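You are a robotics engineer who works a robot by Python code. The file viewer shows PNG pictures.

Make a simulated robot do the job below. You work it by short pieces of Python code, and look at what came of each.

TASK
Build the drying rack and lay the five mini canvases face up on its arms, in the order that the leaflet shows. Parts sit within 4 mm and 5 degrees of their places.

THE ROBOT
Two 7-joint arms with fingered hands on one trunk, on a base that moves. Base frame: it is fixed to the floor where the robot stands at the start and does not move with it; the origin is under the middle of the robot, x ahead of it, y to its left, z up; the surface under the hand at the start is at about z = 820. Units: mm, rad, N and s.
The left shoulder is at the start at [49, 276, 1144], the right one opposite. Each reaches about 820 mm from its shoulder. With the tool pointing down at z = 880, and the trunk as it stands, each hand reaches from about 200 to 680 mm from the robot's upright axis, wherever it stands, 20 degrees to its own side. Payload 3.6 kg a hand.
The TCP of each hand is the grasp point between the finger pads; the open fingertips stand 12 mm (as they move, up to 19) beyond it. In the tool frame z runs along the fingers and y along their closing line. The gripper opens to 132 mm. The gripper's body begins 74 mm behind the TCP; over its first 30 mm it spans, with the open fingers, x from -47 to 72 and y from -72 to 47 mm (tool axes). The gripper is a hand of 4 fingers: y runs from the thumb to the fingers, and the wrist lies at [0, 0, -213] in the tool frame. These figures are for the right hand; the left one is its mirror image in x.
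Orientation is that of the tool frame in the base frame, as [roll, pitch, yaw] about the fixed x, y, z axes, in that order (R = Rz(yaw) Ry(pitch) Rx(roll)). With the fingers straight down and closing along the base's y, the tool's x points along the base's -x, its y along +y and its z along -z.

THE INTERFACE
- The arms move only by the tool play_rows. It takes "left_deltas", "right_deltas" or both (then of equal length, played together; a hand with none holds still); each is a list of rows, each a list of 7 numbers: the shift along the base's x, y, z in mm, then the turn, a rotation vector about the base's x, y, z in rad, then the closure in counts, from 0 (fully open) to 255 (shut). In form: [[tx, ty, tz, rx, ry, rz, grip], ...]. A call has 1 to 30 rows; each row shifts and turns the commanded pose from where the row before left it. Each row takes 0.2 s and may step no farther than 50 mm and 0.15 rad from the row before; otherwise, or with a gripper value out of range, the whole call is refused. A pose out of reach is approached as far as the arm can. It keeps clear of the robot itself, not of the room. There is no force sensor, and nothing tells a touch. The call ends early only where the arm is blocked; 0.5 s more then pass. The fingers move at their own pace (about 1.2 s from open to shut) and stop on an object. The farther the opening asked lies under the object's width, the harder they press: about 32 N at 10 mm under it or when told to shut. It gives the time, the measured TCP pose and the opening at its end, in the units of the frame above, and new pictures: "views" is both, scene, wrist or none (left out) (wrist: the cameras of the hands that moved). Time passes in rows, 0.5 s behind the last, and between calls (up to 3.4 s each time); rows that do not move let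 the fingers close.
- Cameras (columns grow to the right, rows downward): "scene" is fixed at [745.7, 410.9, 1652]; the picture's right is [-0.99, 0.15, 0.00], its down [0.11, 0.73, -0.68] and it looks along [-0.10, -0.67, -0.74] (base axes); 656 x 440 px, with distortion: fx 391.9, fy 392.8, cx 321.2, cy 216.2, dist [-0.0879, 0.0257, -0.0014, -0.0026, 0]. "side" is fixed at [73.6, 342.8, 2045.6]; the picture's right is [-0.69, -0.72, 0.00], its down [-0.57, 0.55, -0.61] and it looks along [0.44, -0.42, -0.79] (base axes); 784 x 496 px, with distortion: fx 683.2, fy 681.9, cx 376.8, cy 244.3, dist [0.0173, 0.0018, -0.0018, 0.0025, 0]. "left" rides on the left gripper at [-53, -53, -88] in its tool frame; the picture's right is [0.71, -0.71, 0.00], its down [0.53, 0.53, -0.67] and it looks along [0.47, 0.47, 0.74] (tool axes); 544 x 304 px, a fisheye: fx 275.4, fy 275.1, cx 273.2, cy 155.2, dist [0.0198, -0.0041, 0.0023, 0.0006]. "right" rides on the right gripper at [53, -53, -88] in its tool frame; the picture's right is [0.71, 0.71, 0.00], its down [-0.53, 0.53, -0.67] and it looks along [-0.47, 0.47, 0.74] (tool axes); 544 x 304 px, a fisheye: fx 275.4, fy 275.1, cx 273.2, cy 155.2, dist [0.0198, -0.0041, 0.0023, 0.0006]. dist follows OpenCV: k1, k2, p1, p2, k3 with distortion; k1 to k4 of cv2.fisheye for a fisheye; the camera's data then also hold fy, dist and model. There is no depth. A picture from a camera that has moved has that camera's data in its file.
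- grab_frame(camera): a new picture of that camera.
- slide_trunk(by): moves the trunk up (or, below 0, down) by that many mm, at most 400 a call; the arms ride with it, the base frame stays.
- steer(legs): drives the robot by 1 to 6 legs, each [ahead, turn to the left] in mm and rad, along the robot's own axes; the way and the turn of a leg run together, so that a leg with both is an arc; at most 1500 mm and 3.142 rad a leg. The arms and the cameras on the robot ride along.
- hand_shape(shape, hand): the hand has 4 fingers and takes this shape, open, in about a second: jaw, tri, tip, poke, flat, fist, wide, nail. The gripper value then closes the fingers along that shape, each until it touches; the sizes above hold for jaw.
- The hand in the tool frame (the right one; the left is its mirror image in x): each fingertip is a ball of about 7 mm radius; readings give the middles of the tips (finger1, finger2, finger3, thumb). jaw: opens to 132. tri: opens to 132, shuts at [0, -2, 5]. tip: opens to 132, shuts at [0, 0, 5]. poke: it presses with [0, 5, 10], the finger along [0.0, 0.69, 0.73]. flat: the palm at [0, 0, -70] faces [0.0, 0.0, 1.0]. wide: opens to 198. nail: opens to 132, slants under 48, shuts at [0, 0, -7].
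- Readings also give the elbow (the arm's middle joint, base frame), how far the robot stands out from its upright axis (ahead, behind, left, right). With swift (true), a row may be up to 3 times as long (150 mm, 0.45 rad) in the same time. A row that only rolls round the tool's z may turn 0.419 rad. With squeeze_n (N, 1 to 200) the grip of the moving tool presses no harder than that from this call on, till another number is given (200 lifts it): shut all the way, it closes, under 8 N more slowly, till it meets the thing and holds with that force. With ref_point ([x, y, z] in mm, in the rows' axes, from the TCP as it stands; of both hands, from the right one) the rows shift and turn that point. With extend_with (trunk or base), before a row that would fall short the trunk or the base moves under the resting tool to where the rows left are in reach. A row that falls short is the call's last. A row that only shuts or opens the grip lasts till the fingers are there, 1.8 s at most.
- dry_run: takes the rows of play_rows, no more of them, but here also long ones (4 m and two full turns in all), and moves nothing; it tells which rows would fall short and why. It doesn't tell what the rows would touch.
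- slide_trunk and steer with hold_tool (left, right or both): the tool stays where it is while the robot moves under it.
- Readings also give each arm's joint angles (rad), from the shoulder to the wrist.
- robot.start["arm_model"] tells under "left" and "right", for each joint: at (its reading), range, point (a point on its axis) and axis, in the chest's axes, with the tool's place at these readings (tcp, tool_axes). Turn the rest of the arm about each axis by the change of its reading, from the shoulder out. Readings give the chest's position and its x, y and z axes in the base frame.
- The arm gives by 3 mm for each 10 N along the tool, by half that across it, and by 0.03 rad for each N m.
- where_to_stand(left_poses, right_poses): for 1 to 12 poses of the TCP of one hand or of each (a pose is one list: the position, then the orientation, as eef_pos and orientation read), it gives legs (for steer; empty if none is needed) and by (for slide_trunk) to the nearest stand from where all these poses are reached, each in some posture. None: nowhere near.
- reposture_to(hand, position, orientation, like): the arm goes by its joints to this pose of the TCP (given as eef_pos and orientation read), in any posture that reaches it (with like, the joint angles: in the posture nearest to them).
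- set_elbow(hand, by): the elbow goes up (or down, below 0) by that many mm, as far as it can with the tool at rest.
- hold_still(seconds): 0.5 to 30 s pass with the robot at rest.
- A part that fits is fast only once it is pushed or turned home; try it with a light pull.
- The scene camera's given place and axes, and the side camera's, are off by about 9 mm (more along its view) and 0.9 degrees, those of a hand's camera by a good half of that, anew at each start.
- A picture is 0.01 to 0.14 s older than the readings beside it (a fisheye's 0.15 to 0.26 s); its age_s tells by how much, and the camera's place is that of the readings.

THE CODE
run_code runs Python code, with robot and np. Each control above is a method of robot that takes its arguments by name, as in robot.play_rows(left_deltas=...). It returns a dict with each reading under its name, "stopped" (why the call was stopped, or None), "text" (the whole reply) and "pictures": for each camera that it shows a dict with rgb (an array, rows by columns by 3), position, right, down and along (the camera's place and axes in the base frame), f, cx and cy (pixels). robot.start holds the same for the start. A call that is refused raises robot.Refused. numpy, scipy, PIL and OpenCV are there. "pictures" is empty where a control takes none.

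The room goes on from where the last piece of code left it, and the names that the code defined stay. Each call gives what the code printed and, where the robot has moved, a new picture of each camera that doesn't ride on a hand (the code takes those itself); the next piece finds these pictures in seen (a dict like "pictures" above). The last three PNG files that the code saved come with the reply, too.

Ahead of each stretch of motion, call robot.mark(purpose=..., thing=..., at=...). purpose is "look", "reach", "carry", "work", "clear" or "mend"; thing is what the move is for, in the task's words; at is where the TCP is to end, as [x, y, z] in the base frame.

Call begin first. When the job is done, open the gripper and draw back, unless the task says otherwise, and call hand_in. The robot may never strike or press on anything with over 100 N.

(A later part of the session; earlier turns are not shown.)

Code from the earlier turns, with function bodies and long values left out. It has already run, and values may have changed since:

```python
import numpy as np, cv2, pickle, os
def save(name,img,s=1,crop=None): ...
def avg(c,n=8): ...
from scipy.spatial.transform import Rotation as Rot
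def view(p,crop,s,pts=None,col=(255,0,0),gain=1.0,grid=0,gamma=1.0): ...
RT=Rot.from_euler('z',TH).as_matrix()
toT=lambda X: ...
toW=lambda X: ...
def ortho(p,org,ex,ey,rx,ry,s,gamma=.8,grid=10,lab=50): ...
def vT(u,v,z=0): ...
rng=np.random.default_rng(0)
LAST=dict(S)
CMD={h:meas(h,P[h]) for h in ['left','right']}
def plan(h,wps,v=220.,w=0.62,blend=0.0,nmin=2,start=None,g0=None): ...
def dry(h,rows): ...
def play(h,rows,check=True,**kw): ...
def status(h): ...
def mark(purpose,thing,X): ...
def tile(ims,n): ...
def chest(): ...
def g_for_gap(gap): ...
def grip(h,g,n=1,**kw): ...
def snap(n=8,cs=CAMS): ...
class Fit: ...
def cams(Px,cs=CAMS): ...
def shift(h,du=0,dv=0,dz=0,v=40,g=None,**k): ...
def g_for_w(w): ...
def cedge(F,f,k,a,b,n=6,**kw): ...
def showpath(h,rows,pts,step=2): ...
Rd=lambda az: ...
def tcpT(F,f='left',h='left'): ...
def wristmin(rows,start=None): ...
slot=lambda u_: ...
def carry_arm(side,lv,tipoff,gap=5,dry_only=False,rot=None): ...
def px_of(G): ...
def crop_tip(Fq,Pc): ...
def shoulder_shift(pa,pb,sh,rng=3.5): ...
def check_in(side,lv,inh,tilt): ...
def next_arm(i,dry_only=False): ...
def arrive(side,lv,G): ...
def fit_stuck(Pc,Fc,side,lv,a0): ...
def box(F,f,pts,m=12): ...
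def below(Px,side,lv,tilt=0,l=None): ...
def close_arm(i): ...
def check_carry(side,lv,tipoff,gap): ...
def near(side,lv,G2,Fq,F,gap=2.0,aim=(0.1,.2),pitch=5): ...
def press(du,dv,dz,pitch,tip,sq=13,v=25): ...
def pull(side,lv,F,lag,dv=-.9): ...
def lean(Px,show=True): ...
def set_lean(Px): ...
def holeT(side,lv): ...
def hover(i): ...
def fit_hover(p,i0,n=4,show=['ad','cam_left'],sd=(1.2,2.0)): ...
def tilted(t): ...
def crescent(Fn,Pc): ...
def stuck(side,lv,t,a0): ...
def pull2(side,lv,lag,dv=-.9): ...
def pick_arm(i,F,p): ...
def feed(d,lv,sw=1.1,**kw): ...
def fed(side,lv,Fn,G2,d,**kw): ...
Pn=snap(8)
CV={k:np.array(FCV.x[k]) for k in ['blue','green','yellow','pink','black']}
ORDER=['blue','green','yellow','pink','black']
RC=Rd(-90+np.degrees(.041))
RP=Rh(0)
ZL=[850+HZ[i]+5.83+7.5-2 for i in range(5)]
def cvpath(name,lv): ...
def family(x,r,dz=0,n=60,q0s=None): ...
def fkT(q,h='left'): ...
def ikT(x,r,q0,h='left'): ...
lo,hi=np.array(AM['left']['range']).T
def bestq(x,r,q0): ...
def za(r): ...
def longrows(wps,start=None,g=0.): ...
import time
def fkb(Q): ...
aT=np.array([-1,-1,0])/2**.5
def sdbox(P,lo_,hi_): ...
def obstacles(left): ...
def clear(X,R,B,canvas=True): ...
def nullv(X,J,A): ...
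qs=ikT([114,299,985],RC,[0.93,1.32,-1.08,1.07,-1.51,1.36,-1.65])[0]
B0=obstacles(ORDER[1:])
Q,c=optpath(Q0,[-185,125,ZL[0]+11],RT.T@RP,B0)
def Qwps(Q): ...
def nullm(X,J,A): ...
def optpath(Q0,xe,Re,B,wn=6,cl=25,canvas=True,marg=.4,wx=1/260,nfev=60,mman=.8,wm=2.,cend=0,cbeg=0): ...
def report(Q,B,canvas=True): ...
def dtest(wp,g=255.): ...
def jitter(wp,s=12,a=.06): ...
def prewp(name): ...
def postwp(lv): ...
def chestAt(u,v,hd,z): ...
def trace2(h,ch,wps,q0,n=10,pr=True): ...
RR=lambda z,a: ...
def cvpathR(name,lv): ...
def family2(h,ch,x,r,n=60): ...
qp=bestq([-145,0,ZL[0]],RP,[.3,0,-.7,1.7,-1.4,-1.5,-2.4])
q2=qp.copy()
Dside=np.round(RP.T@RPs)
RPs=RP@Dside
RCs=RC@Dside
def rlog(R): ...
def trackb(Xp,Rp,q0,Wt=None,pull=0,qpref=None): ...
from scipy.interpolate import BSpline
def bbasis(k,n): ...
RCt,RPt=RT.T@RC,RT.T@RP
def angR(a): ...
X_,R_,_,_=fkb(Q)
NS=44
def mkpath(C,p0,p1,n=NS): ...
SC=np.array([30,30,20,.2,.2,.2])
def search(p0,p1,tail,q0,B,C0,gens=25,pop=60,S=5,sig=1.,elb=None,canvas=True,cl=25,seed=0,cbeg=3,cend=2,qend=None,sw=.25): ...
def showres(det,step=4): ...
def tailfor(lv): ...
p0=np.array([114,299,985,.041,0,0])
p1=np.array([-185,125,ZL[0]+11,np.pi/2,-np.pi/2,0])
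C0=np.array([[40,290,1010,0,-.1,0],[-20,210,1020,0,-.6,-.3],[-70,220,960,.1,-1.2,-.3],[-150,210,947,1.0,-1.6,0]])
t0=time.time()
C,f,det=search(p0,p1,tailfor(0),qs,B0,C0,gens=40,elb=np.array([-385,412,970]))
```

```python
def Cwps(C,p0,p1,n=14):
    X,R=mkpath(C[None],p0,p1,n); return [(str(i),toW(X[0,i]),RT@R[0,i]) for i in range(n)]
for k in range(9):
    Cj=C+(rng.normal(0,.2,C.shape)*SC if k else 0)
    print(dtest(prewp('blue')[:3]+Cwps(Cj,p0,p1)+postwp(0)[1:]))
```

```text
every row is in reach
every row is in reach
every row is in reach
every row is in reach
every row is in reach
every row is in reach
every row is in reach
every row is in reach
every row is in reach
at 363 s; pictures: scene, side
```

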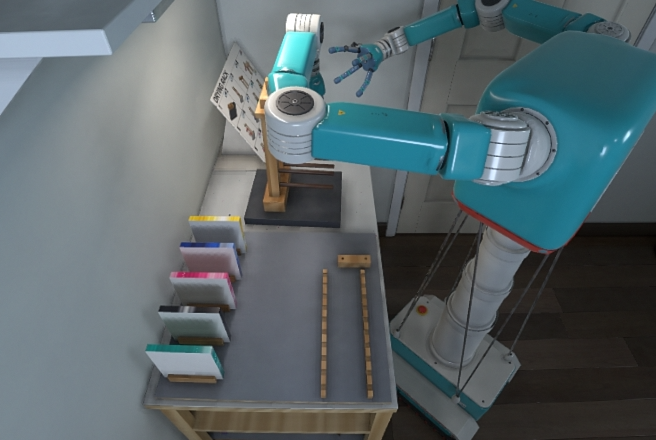

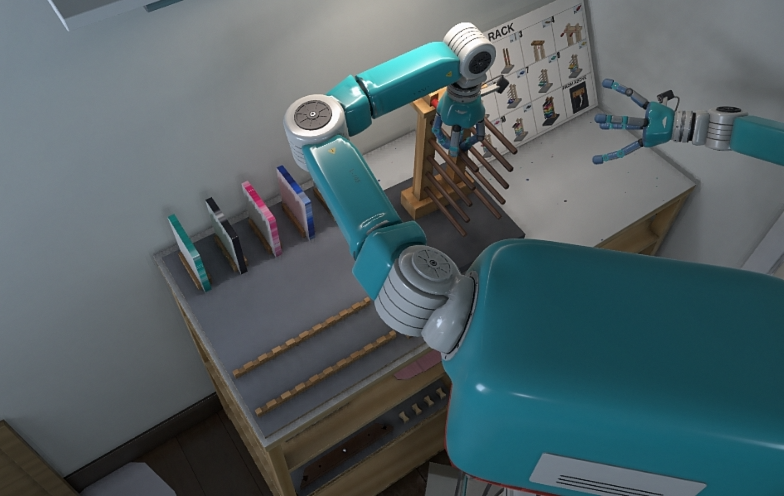

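```python
PATH={0:(C,p0,p1)}
ELB={1:[-385,412,970],2:[-370,405,972],3:[-330,380,980],4:[-300,350,995]}
for lv in (1,2,3,4):
    nm=ORDER[lv]; c=CV[nm]; a0=np.array([c[0]-5,c[1],985,.041,0,0]); a1=np.array([-185,125,ZL[lv]+11,np.pi/2,-np.pi/2,0])
    q0_=trace2('left',chest(),[('c',)+CMD['left']]+prewp(nm),LAST['left_joint angles'],pr=False)[0]
    C0=C.copy(); C0[:,2]+=(ZL[lv]-ZL[0])*np.array([.1,.5,.9,1]); C0[:,1]+=(c[1]-299)*np.array([1,.4,.1,0])
    Bl=obstacles(ORDER[lv+1:]); Cl,f,det=search(a0,a1,tailfor(lv),q0_,Bl,C0,gens=50,elb=np.array(ELB[lv])); print(nm,f); showres(det,8); PATH[lv]=(Cl,a0,a1)
    for k in range(4):
        Cj=Cl+(rng.normal(0,.2,C.shape)*SC if k else 0)
        print(dtest(prewp(nm)[:3]+Cwps(Cj,a0,a1)+postwp(lv)[1:]))
```

```text
green 7.018476593469519
c0 [4.6] c1 [[1.8 2.2 2.9 2.2 2.9]] minman [0.3 0.3 0.3 0.3 0.2] margin [0.2 0.2 0.1 0.2 0.2] elbow end [[-378.0, 413.0, 971.0], [-339.0, 407.0, 979.0], [-322.0, 403.0, 985.0], [-422.0, 412.0, 966.0], [-430.0, 411.0, 965.0]]
0 [0.62, 1.61, -1.18, 0.85, -1.08, 1.2, -2.28] tcp [105.0, 552.0, 985.0] z [0.0, 0.0, -1.0] a [0.04, -1.0, 0.0] clr 4 man 0.86
8 [0.36, 2.12, -1.28, 1.7, -0.63, 0.71, -2.07] tcp [-34.0, 514.0, 1010.0] z [0.02, -0.19, -0.98] a [0.28, -0.94, 0.19] clr 27 man 0.92
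16 [0.02, 2.3, -1.03, 2.21, -0.79, 0.05, -1.54] tcp [-78.0, 417.0, 1015.0] z [0.28, -0.27, -0.92] a [0.43, -0.82, 0.37] clr 38 man 0.34
24 [-0.29, 2.17, -0.73, 2.34, -0.72, -0.47, -1.66] tcp [-79.0, 331.0, 1007.0] z [0.48, -0.49, -0.73] a [0.29, -0.7, 0.65] clr 54 man 0.33
32 [-0.29, 1.6, -0.73, 2.34, -0.93, -0.84, -1.85] tcp [-105.0, 257.0, 988.0] z [0.65, -0.67, -0.36] a [0.18, -0.33, 0.93] clr 30 man 0.62
40 [-0.15, 0.7, -0.88, 2.19, -1.28, -1.4, -2.32] tcp [-165.0, 170.0, 983.0] z [0.95, -0.31, -0.01] a [0.0, -0.0, 1.0] clr 12 man 1.46
43 [-0.02, 0.31, -0.88, 2.01, -1.41, -1.66, -2.55] tcp [-185.0, 125.0, 997.0] z [1.0, -0.0, -0.0] a [0.0, 0.0, 1.0] clr 2 man 1.76
every row is in reach
every row is in reach
every row is in reach
every row is in reach
yellow 4.974682529487496
c0 [3.5] c1 [[1.3 1.9 1.5 1.5 1.4]] minman [0.4 0.5 0.3 0.3 0.3] margin [0.3 0.2 0.2 0.2 0.3] elbow end [[-389.0, 404.0, 968.0], [-427.0, 401.0, 964.0], [-345.0, 401.0, 977.0], [-350.0, 402.0, 976.0], [-398.0, 403.0, 966.0]]
0 [1.05, 1.11, -1.1, 0.91, -1.59, 1.41, -1.58] tcp [117.0, 214.0, 985.0] z [0.0, 0.0, -1.0] a [0.04, -1.0, 0.0] clr 4 man 1.55
8 [0.38, 1.52, -0.77, 1.57, -1.18, 0.52, -1.61] tcp [66.0, 233.0, 976.0] z [0.24, -0.6, -0.76] a [0.08, -0.77, 0.63] clr 37 man 0.81
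16 [-0.23, 1.45, -0.42, 1.88, -1.0, -0.12, -1.86] tcp [6.0, 246.0, 965.0] z [0.49, -0.74, -0.46] a [0.08, -0.49, 0.87] clr 43 man 0.39
24 [-0.33, 1.24, -0.49, 2.15, -0.92, -0.77, -2.08] tcp [-50.0, 242.0, 979.0] z [0.78, -0.58, -0.21] a [0.09, -0.24, 0.97] clr 39 man 0.85
32 [-0.26, 0.78, -0.62, 2.26, -1.1, -1.28, -2.38] tcp [-108.0, 220.0, 996.0] z [0.97, -0.25, -0.06] a [0.04, -0.06, 1.0] clr 45 man 1.26
40 [-0.11, 0.37, -0.77, 2.18, -1.38, -1.57, -2.62] tcp [-167.0, 163.0, 1024.0] z [1.0, -0.0, 0.0] a [-0.0, 0.0, 1.0] clr 15 man 1.51
43 [-0.03, 0.25, -0.82, 2.16, -1.43, -1.62, -2.73] tcp [-185.0, 125.0, 1047.0] z [1.0, -0.0, -0.0] a [0.0, 0.0, 1.0] clr 2 man 1.52
every row is in reach
every row is in reach
every row is in reach
every row is in reach
pink 7.306849196424284
c0 [4.4] c1 [[2.5 2.6 3.2 3.1 3.2]] minman [0.3 0.4 0.4 0.3 0.3] margin [0.1 0.1 0.1 0.1 0.1] elbow end [[-336.0, 383.0, 978.0], [-310.0, 379.0, 987.0], [-299.0, 377.0, 992.0], [-370.0, 386.0, 969.0], [-374.0, 385.0, 968.0]]
0 [0.8, 1.47, -1.08, 1.1, -1.4, 1.28, -1.8] tcp [110.0, 383.0, 985.0] z [0.0, 0.0, -1.0] a [0.04, -1.0, 0.0] clr 4 man 1.39
8 [0.47, 2.02, -1.07, 1.75, -0.86, 0.62, -2.22] tcp [32.0, 391.0, 1045.0] z [0.2, -0.34, -0.92] a [-0.26, -0.92, 0.28] clr 76 man 0.75
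16 [0.26, 2.25, -1.08, 2.14, -0.69, 0.04, -1.98] tcp [-17.0, 379.0, 1057.0] z [0.43, -0.39, -0.82] a [0.06, -0.89, 0.45] clr 99 man 0.34
24 [-0.24, 2.23, -0.65, 2.26, -0.37, -0.39, -1.92] tcp [-24.0, 336.0, 1037.0] z [0.56, -0.39, -0.73] a [0.28, -0.75, 0.61] clr 92 man 0.38
32 [-0.26, 1.63, -0.66, 2.42, -0.65, -1.1, -1.93] tcp [-67.0, 275.0, 1028.0] z [0.82, -0.47, -0.31] a [0.22, -0.24, 0.95] clr 81 man 0.6
40 [-0.03, 0.69, -0.9, 2.3, -1.37, -1.63, -2.48] tcp [-156.0, 180.0, 1065.0] z [0.97, -0.15, 0.17] a [-0.16, 0.04, 0.99] clr 16 man 1.29
43 [0.14, 0.33, -0.88, 2.29, -1.36, -1.81, -2.89] tcp [-185.0, 125.0, 1097.0] z [1.0, -0.0, -0.0] a [0.0, 0.0, 1.0] clr 2 man 1.25
every row is in reach
every row is in reach
every row is in reach
every row is in reach
black 9.468290852049968
c0 [4.2] c1 [[4.9 4.7 5.4 5.4 5.9]] minman [0.4 0.4 0.4 0.4 0.3] margin [-0.1 -0.1 -0.1 -0.1 -0.1] elbow end [[-304.0, 349.0, 989.0], [-286.0, 346.0, 998.0], [-266.0, 342.0, 1009.0], [-322.0, 352.0, 982.0], [-336.0, 352.0, 977.0]]
0 [0.69, 1.58, -1.12, 1.04, -1.26, 1.22, -2.0] tcp [107.0, 468.0, 985.0] z [0.0, 0.0, -1.0] a [0.04, -1.0, 0.0] clr 4 man 1.16
8 [0.34, 2.2, -1.12, 1.97, -0.55, 0.24, -1.84] tcp [10.0, 399.0, 1057.0] z [0.37, -0.38, -0.85] a [0.35, -0.79, 0.51] clr 98 man 0.47
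16 [-0.2, 2.45, -0.67, 2.4, -0.33, -0.44, -1.54] tcp [-45.0, 331.0, 1078.0] z [0.59, -0.34, -0.74] a [0.47, -0.59, 0.65] clr 137 man 0.47
24 [-0.14, 2.15, -0.81, 2.55, -0.64, -0.98, -1.52] tcp [-73.0, 295.0, 1085.0] z [0.74, -0.52, -0.42] a [0.29, -0.32, 0.9] clr 98 man 0.43
32 [-0.14, 1.49, -0.87, 2.56, -1.06, -1.39, -1.94] tcp [-124.0, 240.0, 1096.0] z [0.84, -0.53, 0.03] a [-0.02, 0.02, 1.0] clr 39 man 0.63
40 [0.12, 0.66, -0.98, 2.48, -1.32, -1.73, -2.76] tcp [-182.0, 154.0, 1127.0] z [0.97, -0.21, 0.15] a [-0.15, 0.03, 0.99] clr 13 man 0.94
43 [0.28, 0.33, -0.89, 2.4, -1.33, -1.93, -3.07] tcp [-185.0, 125.0, 1147.0] z [1.0, -0.0, -0.0] a [0.0, 0.0, 1.0] clr 10 man 1.02
row 11, 12, 13, 14, 15, 16, 17, 18, 19 (row 11: joint 2, 4 at its end (1 is at the shoulder); short by 6.0 mm an
row 13, 14, 15, 16, 17, 18, 19 (row 13: joint 1, 4 at its end (1 is at the shoulder); short by 16.0 mm and 0.105
row 14, 16, 17 (row 14: joint 4 at its end (1 is at the shoulder); short by 41.0 mm and 0.157 rad; another postu
row 11, 12, 13, 14, 15, 16, 17, 18, 19 (row 11: joint 2, 4 at its end (1 is at the shoulder); short by 18.0 mm a
at 363 s; pictures: scene, side
```

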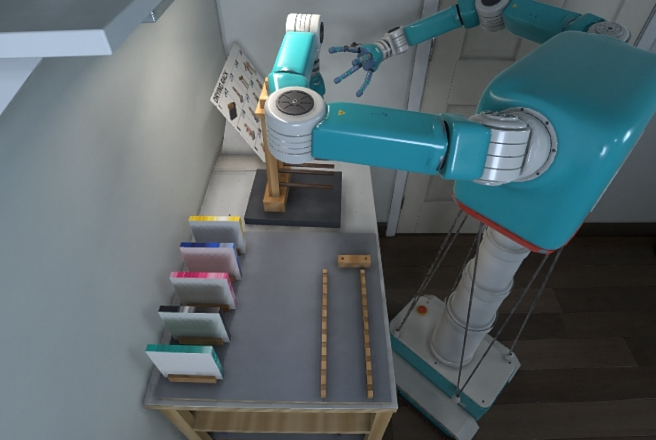

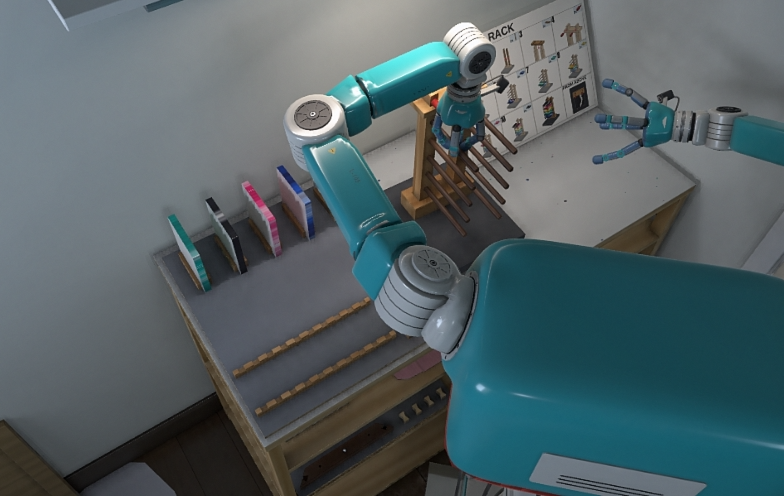

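```python
p=Pn['left']; Xh=np.array(LAST['left_eef_pos']); Rh_=Rot.from_euler('xyz',LAST['left_orientation']).as_matrix()
ims=[]
for ex,ey in (([-1,0,0],[0,-1,0]),([0,-1,0],[-1,0,0])):
    for off in (7,9):
        ims.append(ortho(p,Xh+Rh_@np.array(ey)*off,Rh_@np.array(ex,float),Rh_[:,2],(-5,75),(20,-70),5.5,lab=10))
save('a.png',tile(ims,4)); print(LAST['left_fingertips'])
```

```text
[[-12.7, 0.1, 4.4], [0.0, 13.2, 3.5], [13.5, -0.4, 4.5], [-0.8, -12.0, 4.0]]
at 363 s; pictures: a.png
```

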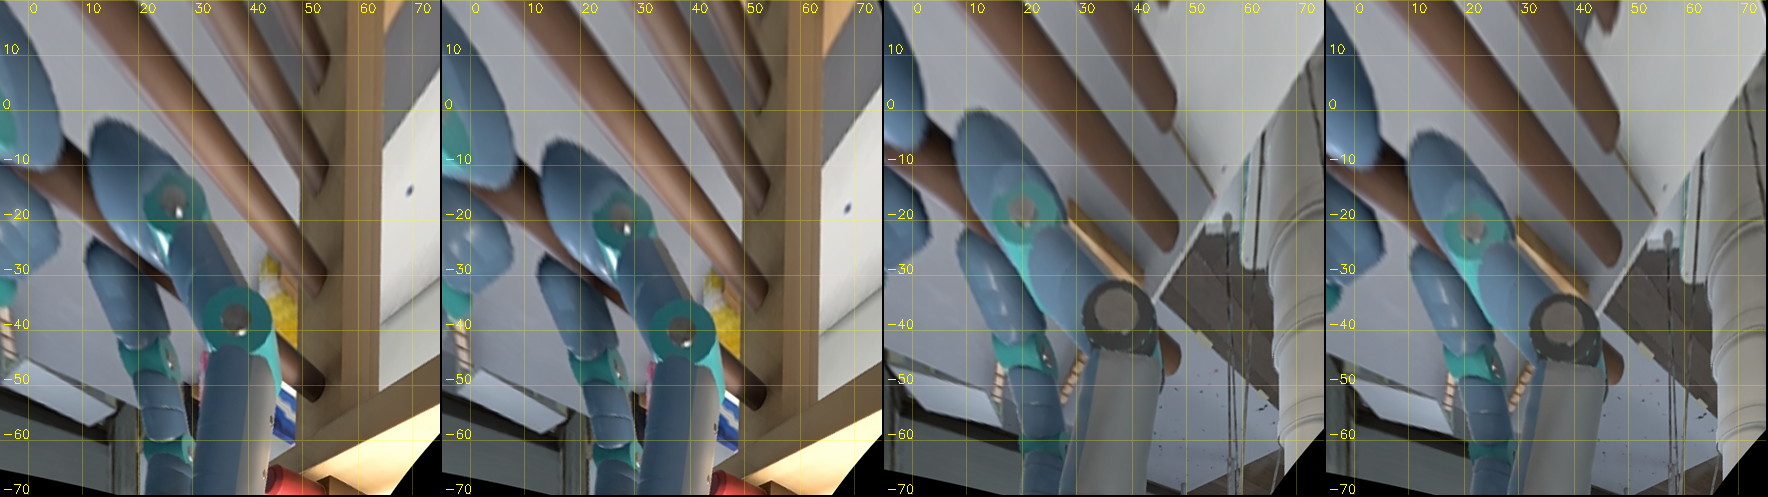

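```python
X0,R0=CMD['left']; x0=toT(X0); g1=round(g_for_w(38)); GO=round(g_for_gap(36)); print(g1,GO)
up=x0+[-9,0,31]; c=CV['blue']; hov=np.r_[c[:2],984]
wp=[(toW(up),R0,g1,110),(toW([up[0]-12,140,up[2]+2]),R0,g1),(toW([60,265,1045]),RC,g1),(toW(hov+[-3,-2,18]),RC,g1),(toW(hov),RC,g1,90)]
rows=plan('left',wp,v=242,blend=.1,g0=g1)
for k,r in enumerate(rows): r[6]=float(g1 if k<5 else GO)
print(len(rows),max(np.linalg.norm(r[:3]) for r in rows),wristmin(rows)); t=dry('left',rows); print(t); assert 'every row' in t
showpath('left',rows,np.array([[0,0,0]]),1)
mark('clear','tenth arm',toW(up)); play('left',[[0,0,0,0,0,0,float(g1)]],check=False)
mark('reach','blue canvas',toW(np.r_[c[:2],947.5])); play('left',rows,check=False); status('left'); print(LAST['left_fingertips'])
P70=snap(8); save('a.png',P70['left']['rgb'],3); save('b.png',P70['right']['rgb'],3)
```

```text
182 145
14 46.325714285714405 391
every row is in reach
0 [[-101.0, 45.0, 1133.0]]
1 [[-102.0, 45.0, 1138.0]]
2 [[-106.0, 47.0, 1151.0]]
3 [[-112.0, 67.0, 1163.0]]
4 [[-117.0, 108.0, 1165.0]]
5 [[-106.0, 144.0, 1156.0]]
6 [[-78.0, 170.0, 1137.0]]
7 [[-44.0, 193.0, 1115.0]]
8 [[-11.0, 216.0, 1092.0]]
9 [[22.0, 239.0, 1070.0]]
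10 [[56.0, 261.0, 1047.0]]
11 [[89.0, 281.0, 1023.0]]
12 [[111.0, 294.0, 1000.0]]
13 [[118.0, 298.0, 987.0]]
14 [[119.0, 299.0, 984.0]]
t=367.4 left cmd [118.8 298.8 984. ] meas-cmd [-0.4  0.8 -1.5] mrad [-0.4 -2.4  0.8] w 58.2 q [0.91, 1.29, -1.06, 1.04, -1.53, 1.35, -1.66] elbow [-126.4  448.3 1258.2]
[[-34.7, -0.4, 4.4], [-0.3, 34.5, 5.0], [35.6, -0.1, 5.0], [0.2, -35.7, 5.4]]
at 367 s; pictures: scene, side, a.png, b.png
```

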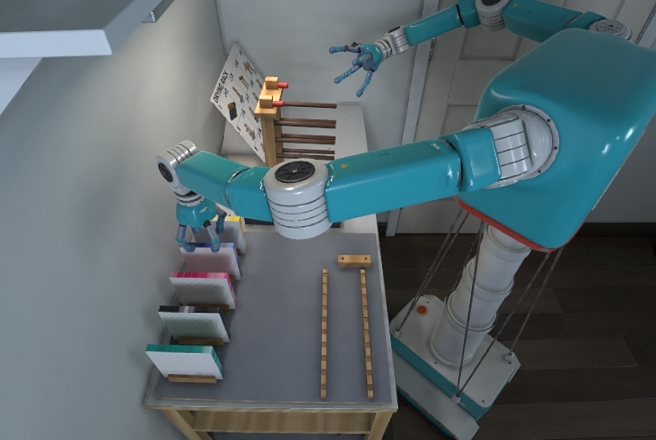

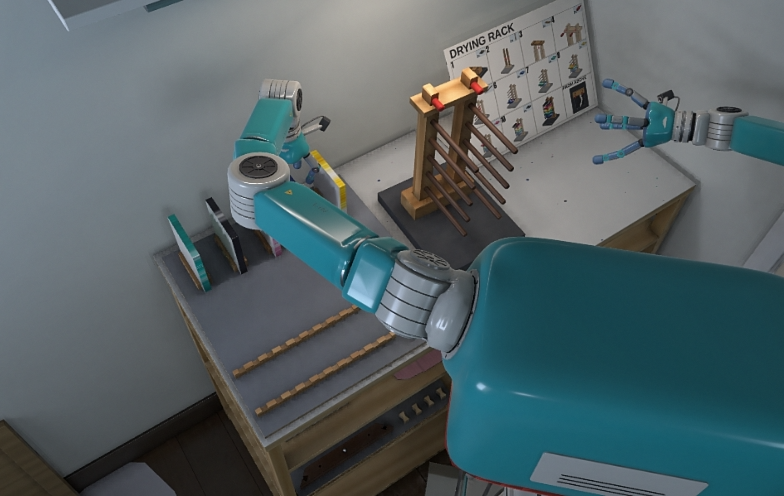

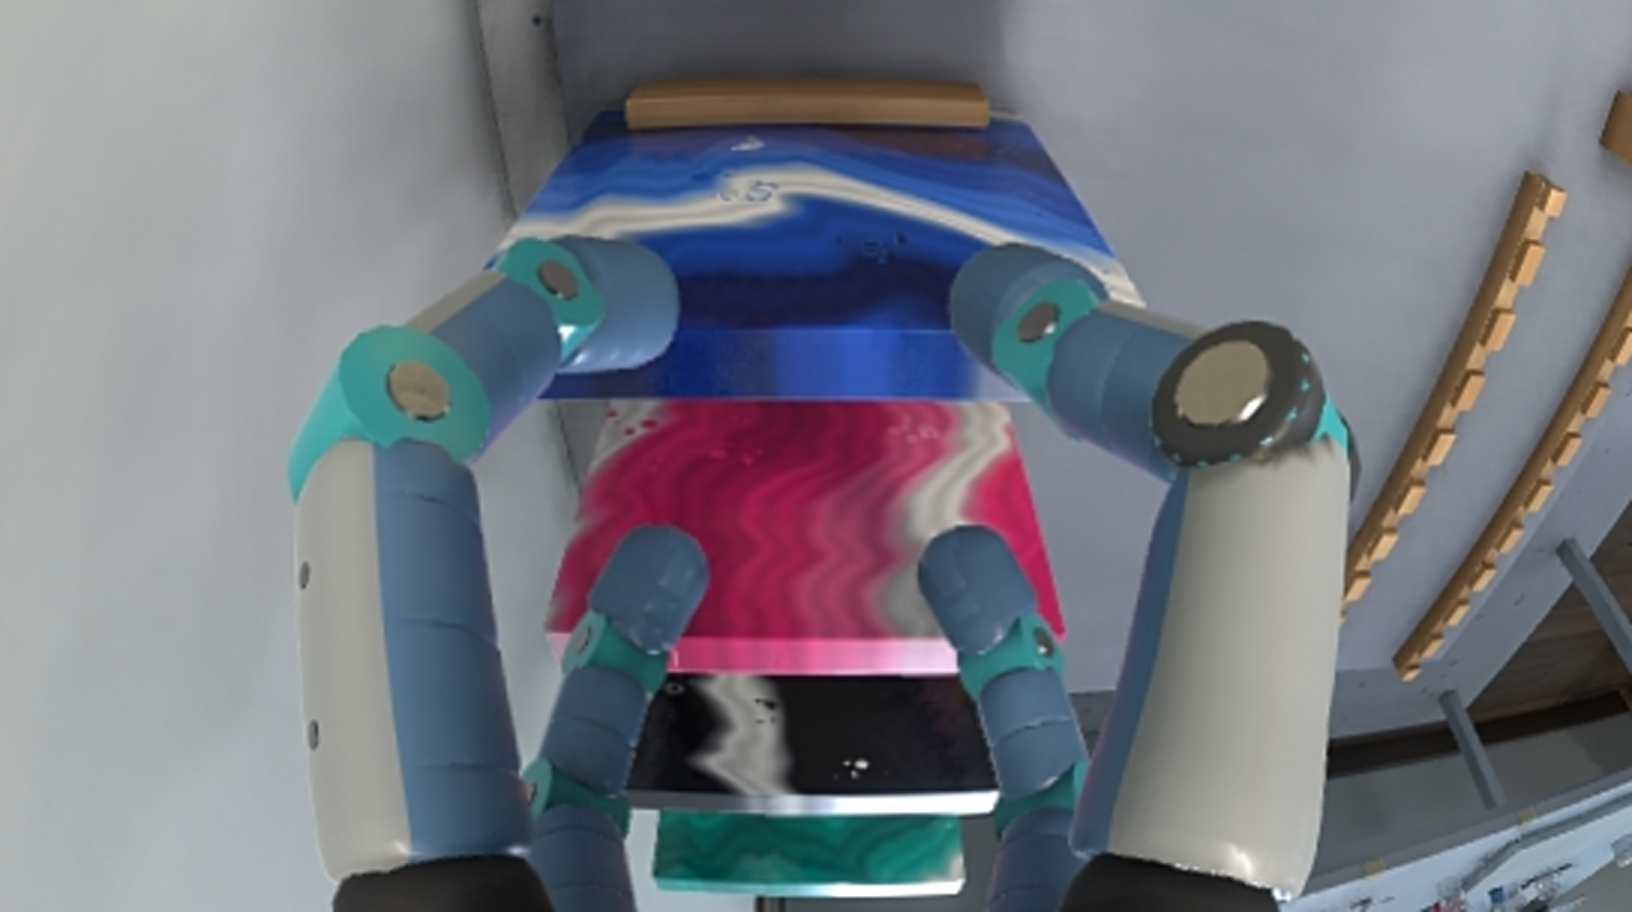

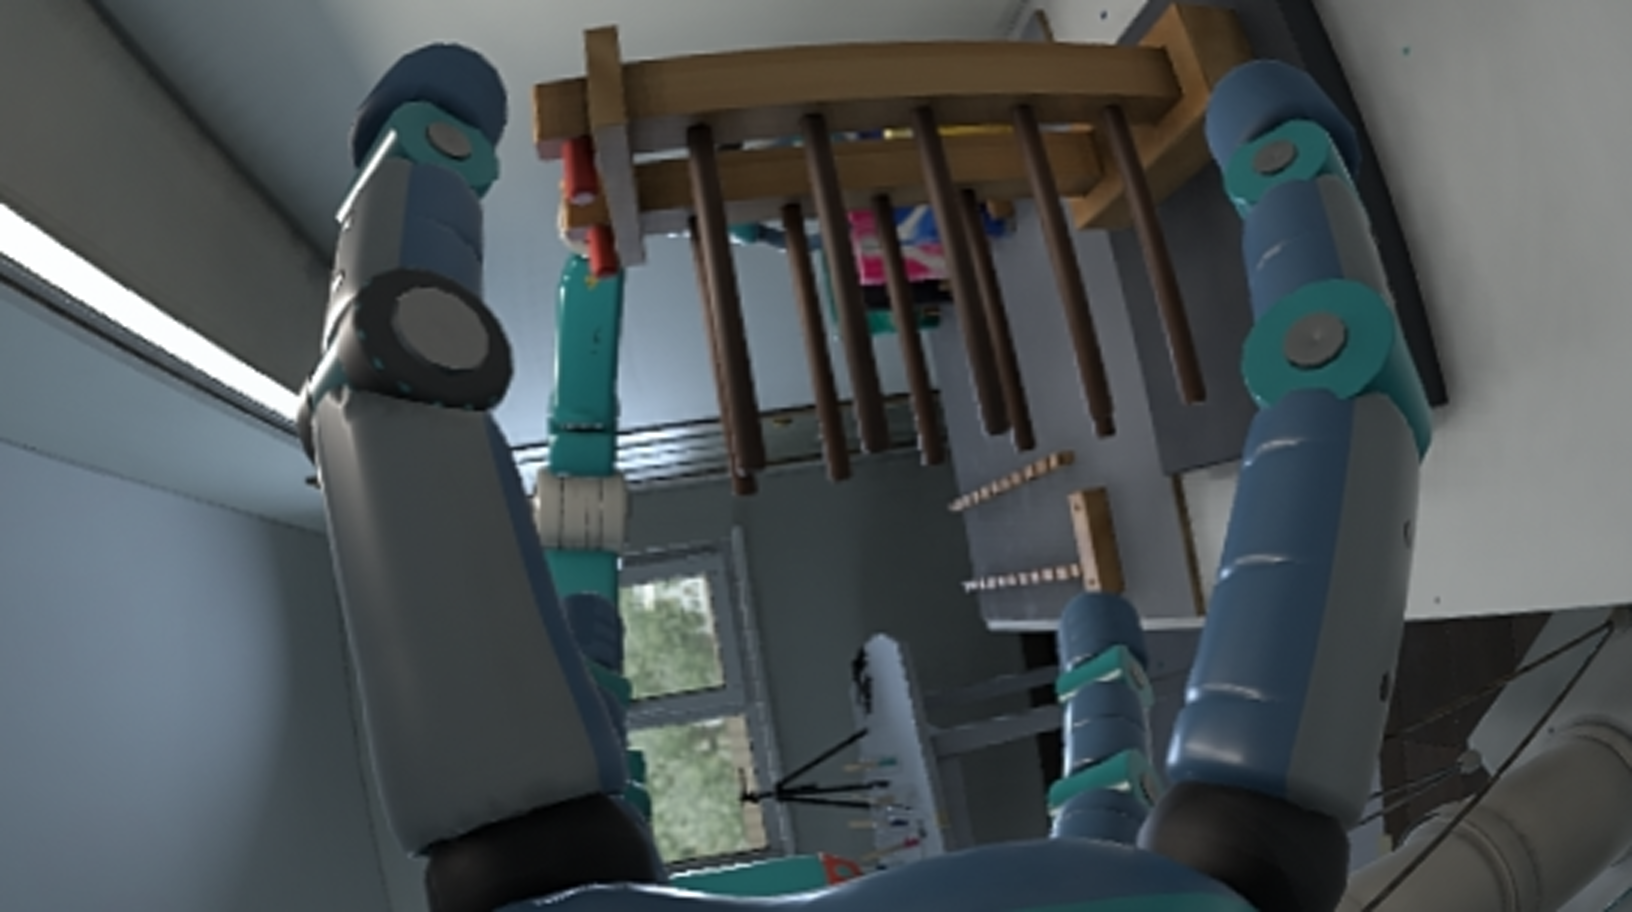

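```python
CD=np.array([63.4,7.5,63.4])
def fit_cvhover(P,nm,others=()):
    cs=cams(P,['left']); pri={nm:(CV[nm],[.5,.5,.3,8,1,4]),'dim':(CD,[.15,.15,.15])}
    for o in others: pri[o]=(CV[o],[.6,.6,.3,8,1,4])
    F=Fit(cs,pri,campri={'left':(2.5,4)})
    cedge(F,'left',nm,(-.28,-1,1),(.28,-1,1),n=10,minstr=1.2); cedge(F,'left',nm,(-.45,1,1),(.45,1,1),n=14)
    for s in(-1,1):
        cedge(F,'left',nm,(s,-1,-.9),(s,-1,.35),n=14); cedge(F,'left',nm,(s*.85,-1,-1),(s*.97,-1,-1),n=3)
    for o in others:
        cedge(F,'left',o,(-.4,-1,1),(.4,-1,1),n=8); cedge(F,'left',o,(-.4,1,1),(.4,1,1),n=8)
        for s in(-1,1): cedge(F,'left',o,(s,-1,.2),(s,-1,.9),n=8)
    F.solve(searches=(6,3,1.5),show=[nm,'dim','cam_left']); X,R=tcpT(F); Rc=cv2.Rodrigues(F.x[nm][3:]*1e-3)[0]
    F.rel=Rc.T@(X-F.x[nm][:3])-[0,0,F.x['dim'][2]]; F.rot=Rot.from_matrix(Rc.T@RT.T@R@(RT.T@Rd(-90)).T).as_rotvec()*1e3
    print('tcp from the top edge centre',F.rel.round(2),'rot',F.rot.round(1),'tcp',X.round(1)); save('a.png',F.draw('left',(130,15,420,250),5)); return F
F=fit_cvhover(P70,'blue',['pink'])
```

```text
blue [118.92, 298.61, 892.79, 6.59, 1.23, 37.52] sd [0.4, 0.4, 0.26, 3.76, 0.97, 2.98]
  dim [63.39, 7.35, 63.39] sd [0.14, 0.06, 0.15]
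  cam_left [1.78, -0.31, -0.09, -2.12, 3.03, -3.74] sd [0.72, 0.69, 0.53, 2.95, 2.83, 2.34]
tcp from the top edge centre [-2.8  1.3 26.2] rot [-5.2 -4.8  8.7] tcp [116.2 299.3 982.4]
at 367 s; pictures: a.png
```

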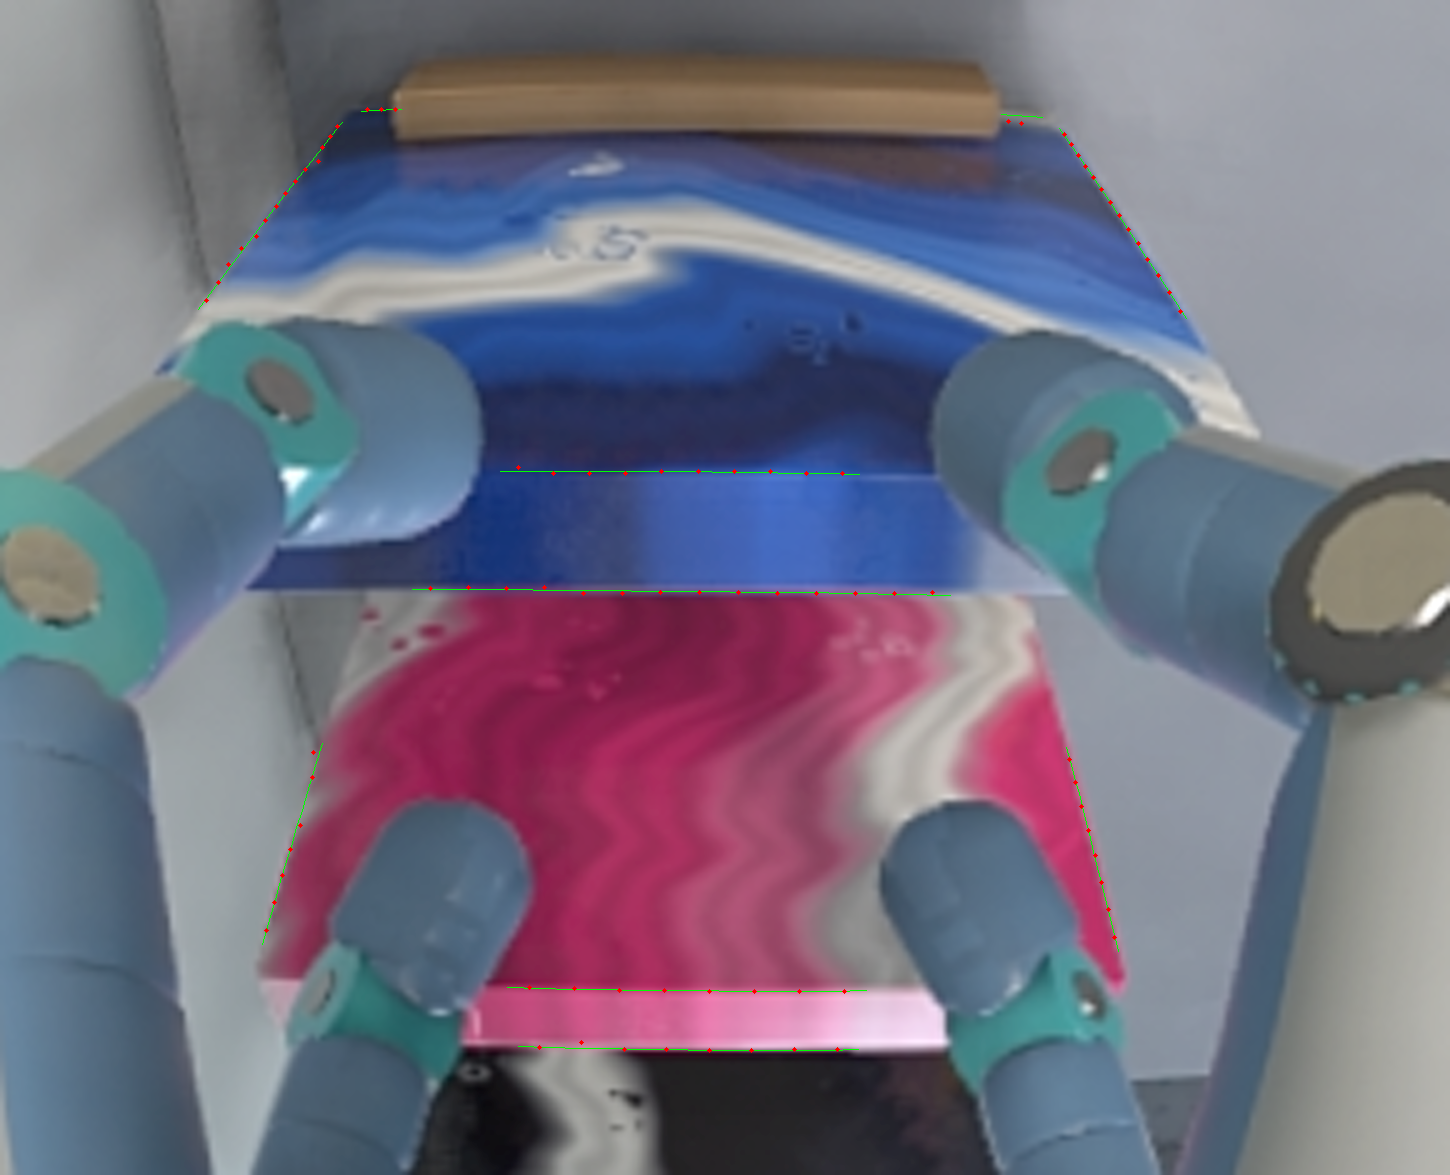

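```python
d=np.array([0,0,-8.5])-F.rel; print(d)
mark('reach','blue canvas',CMD['left'][0]+vT(*d))
shift('left',d[0],d[1],d[2],v=80); status('left')
P71=avg('left',4); save('b.png',P71['rgb'],3)
grip('left',255,n=1,squeeze_n=25); status('left'); print(LAST['left_fingertips'])
P72=snap(6); save('a.png',P72['left']['rgb'],3)
```

```text
[  2.8  -1.3 -34.7]
t=368.4 left cmd [121.6 297.5 949.3] meas-cmd [-2.4 -0.6 -1.1] mrad [ 1.3 -0.7  0.9] w 58.2 q [0.88, 1.23, -1.07, 0.96, -1.54, 1.3, -1.69] elbow [-125.6  436.8 1241.3]
t=370.7 left cmd [121.6 297.5 949.3] meas-cmd [-1.6  0.1 -0.9] mrad [ 2.  -1.9  1.1] w 22.5 q [0.88, 1.23, -1.07, 0.96, -1.54, 1.3, -1.7] elbow [-125.6  436.8 1241.3]
[[-12.9, 0.4, 4.0], [-0.1, 14.5, 3.7], [14.7, -0.2, 3.0], [-0.6, -12.9, 3.0]]
at 371 s; pictures: scene, side, b.png, a.png
```

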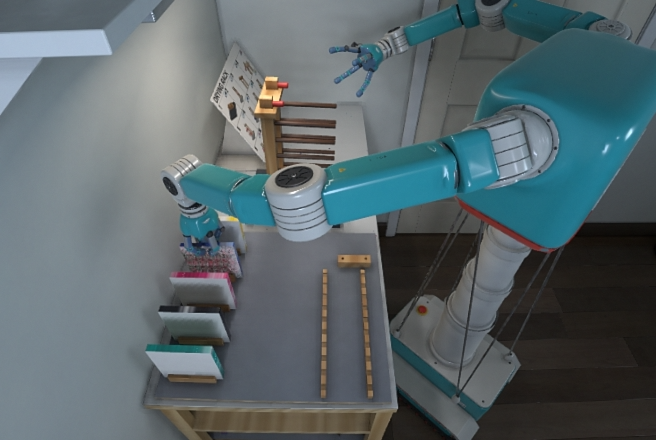

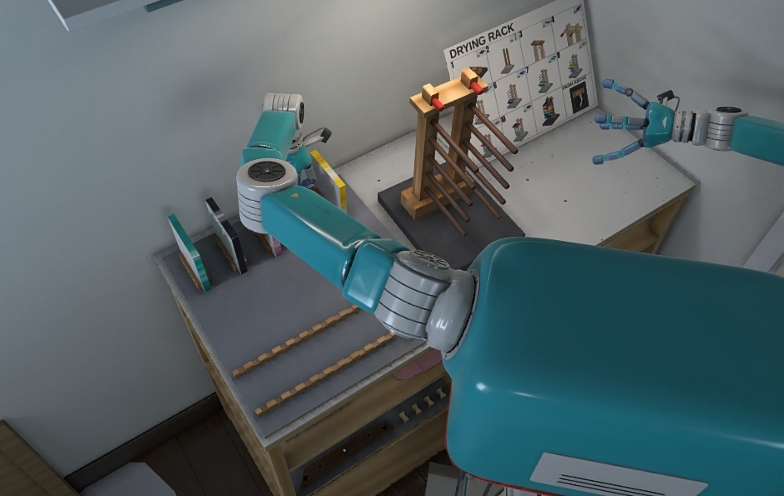

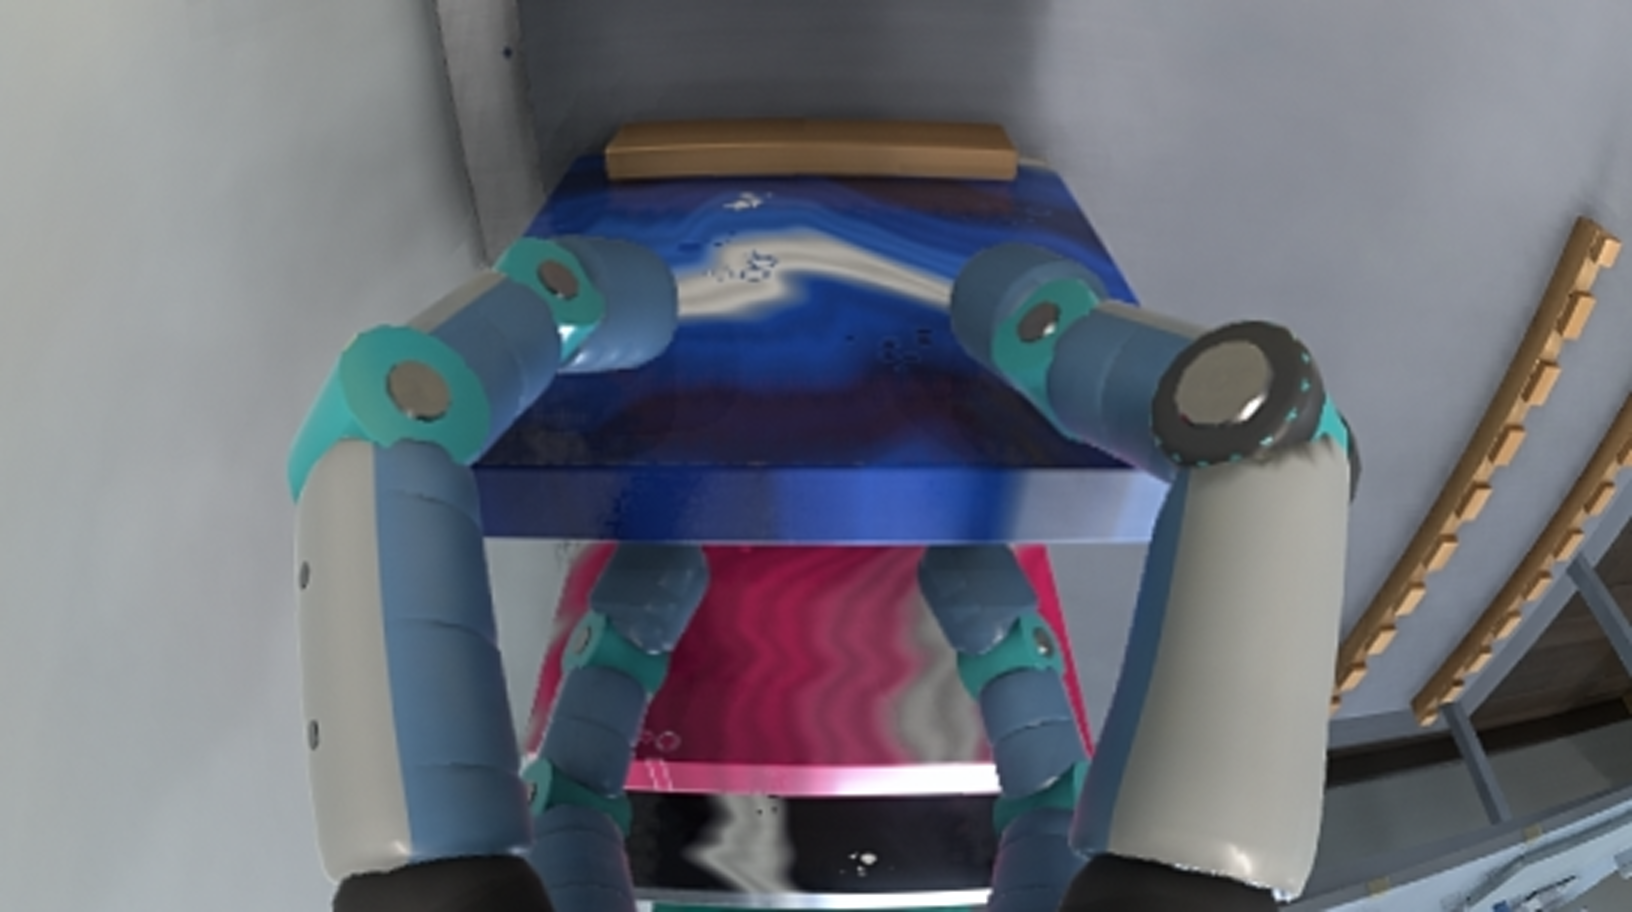

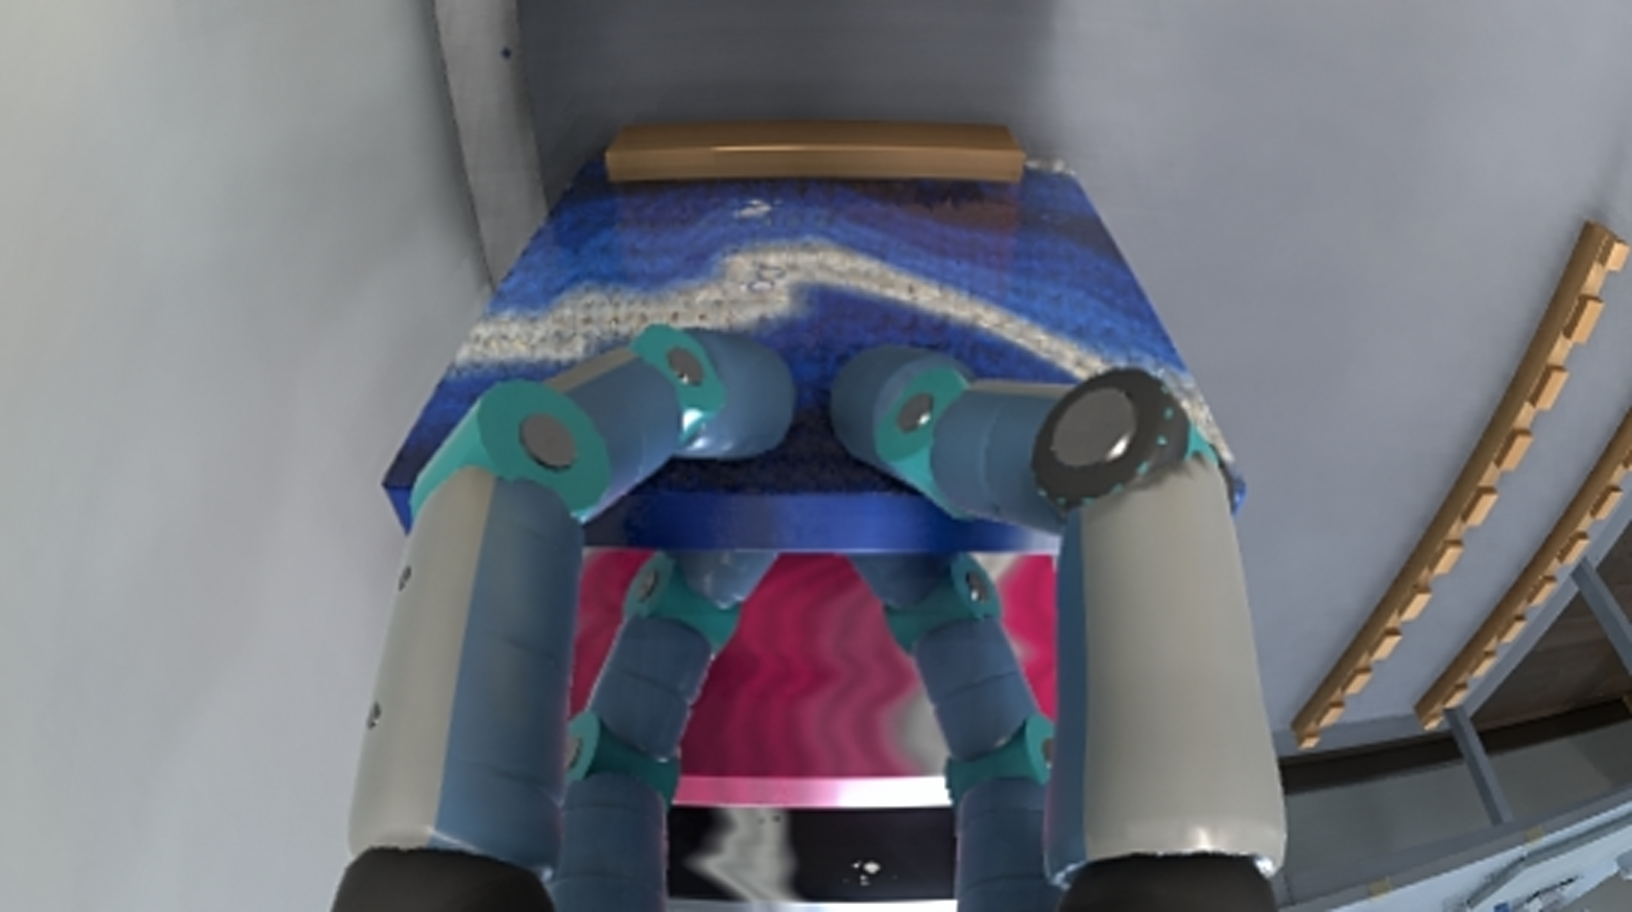

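```python
p1_=robot.grab_frame(camera='left')['pictures']['left']; p2_=robot.grab_frame(camera='scene')['pictures']['scene']; P73=snap(8)
save('a.png',tile([view(p1_,(120,30,430,200),5),view(P73['left'],(120,30,430,200),5)],1))
save('b.png',tile([view(P70['scene'],(150,190,270,330),6),view(p2_,(150,190,270,330),6)],2))
```

```text
at 371 s; pictures: a.png, b.png
```

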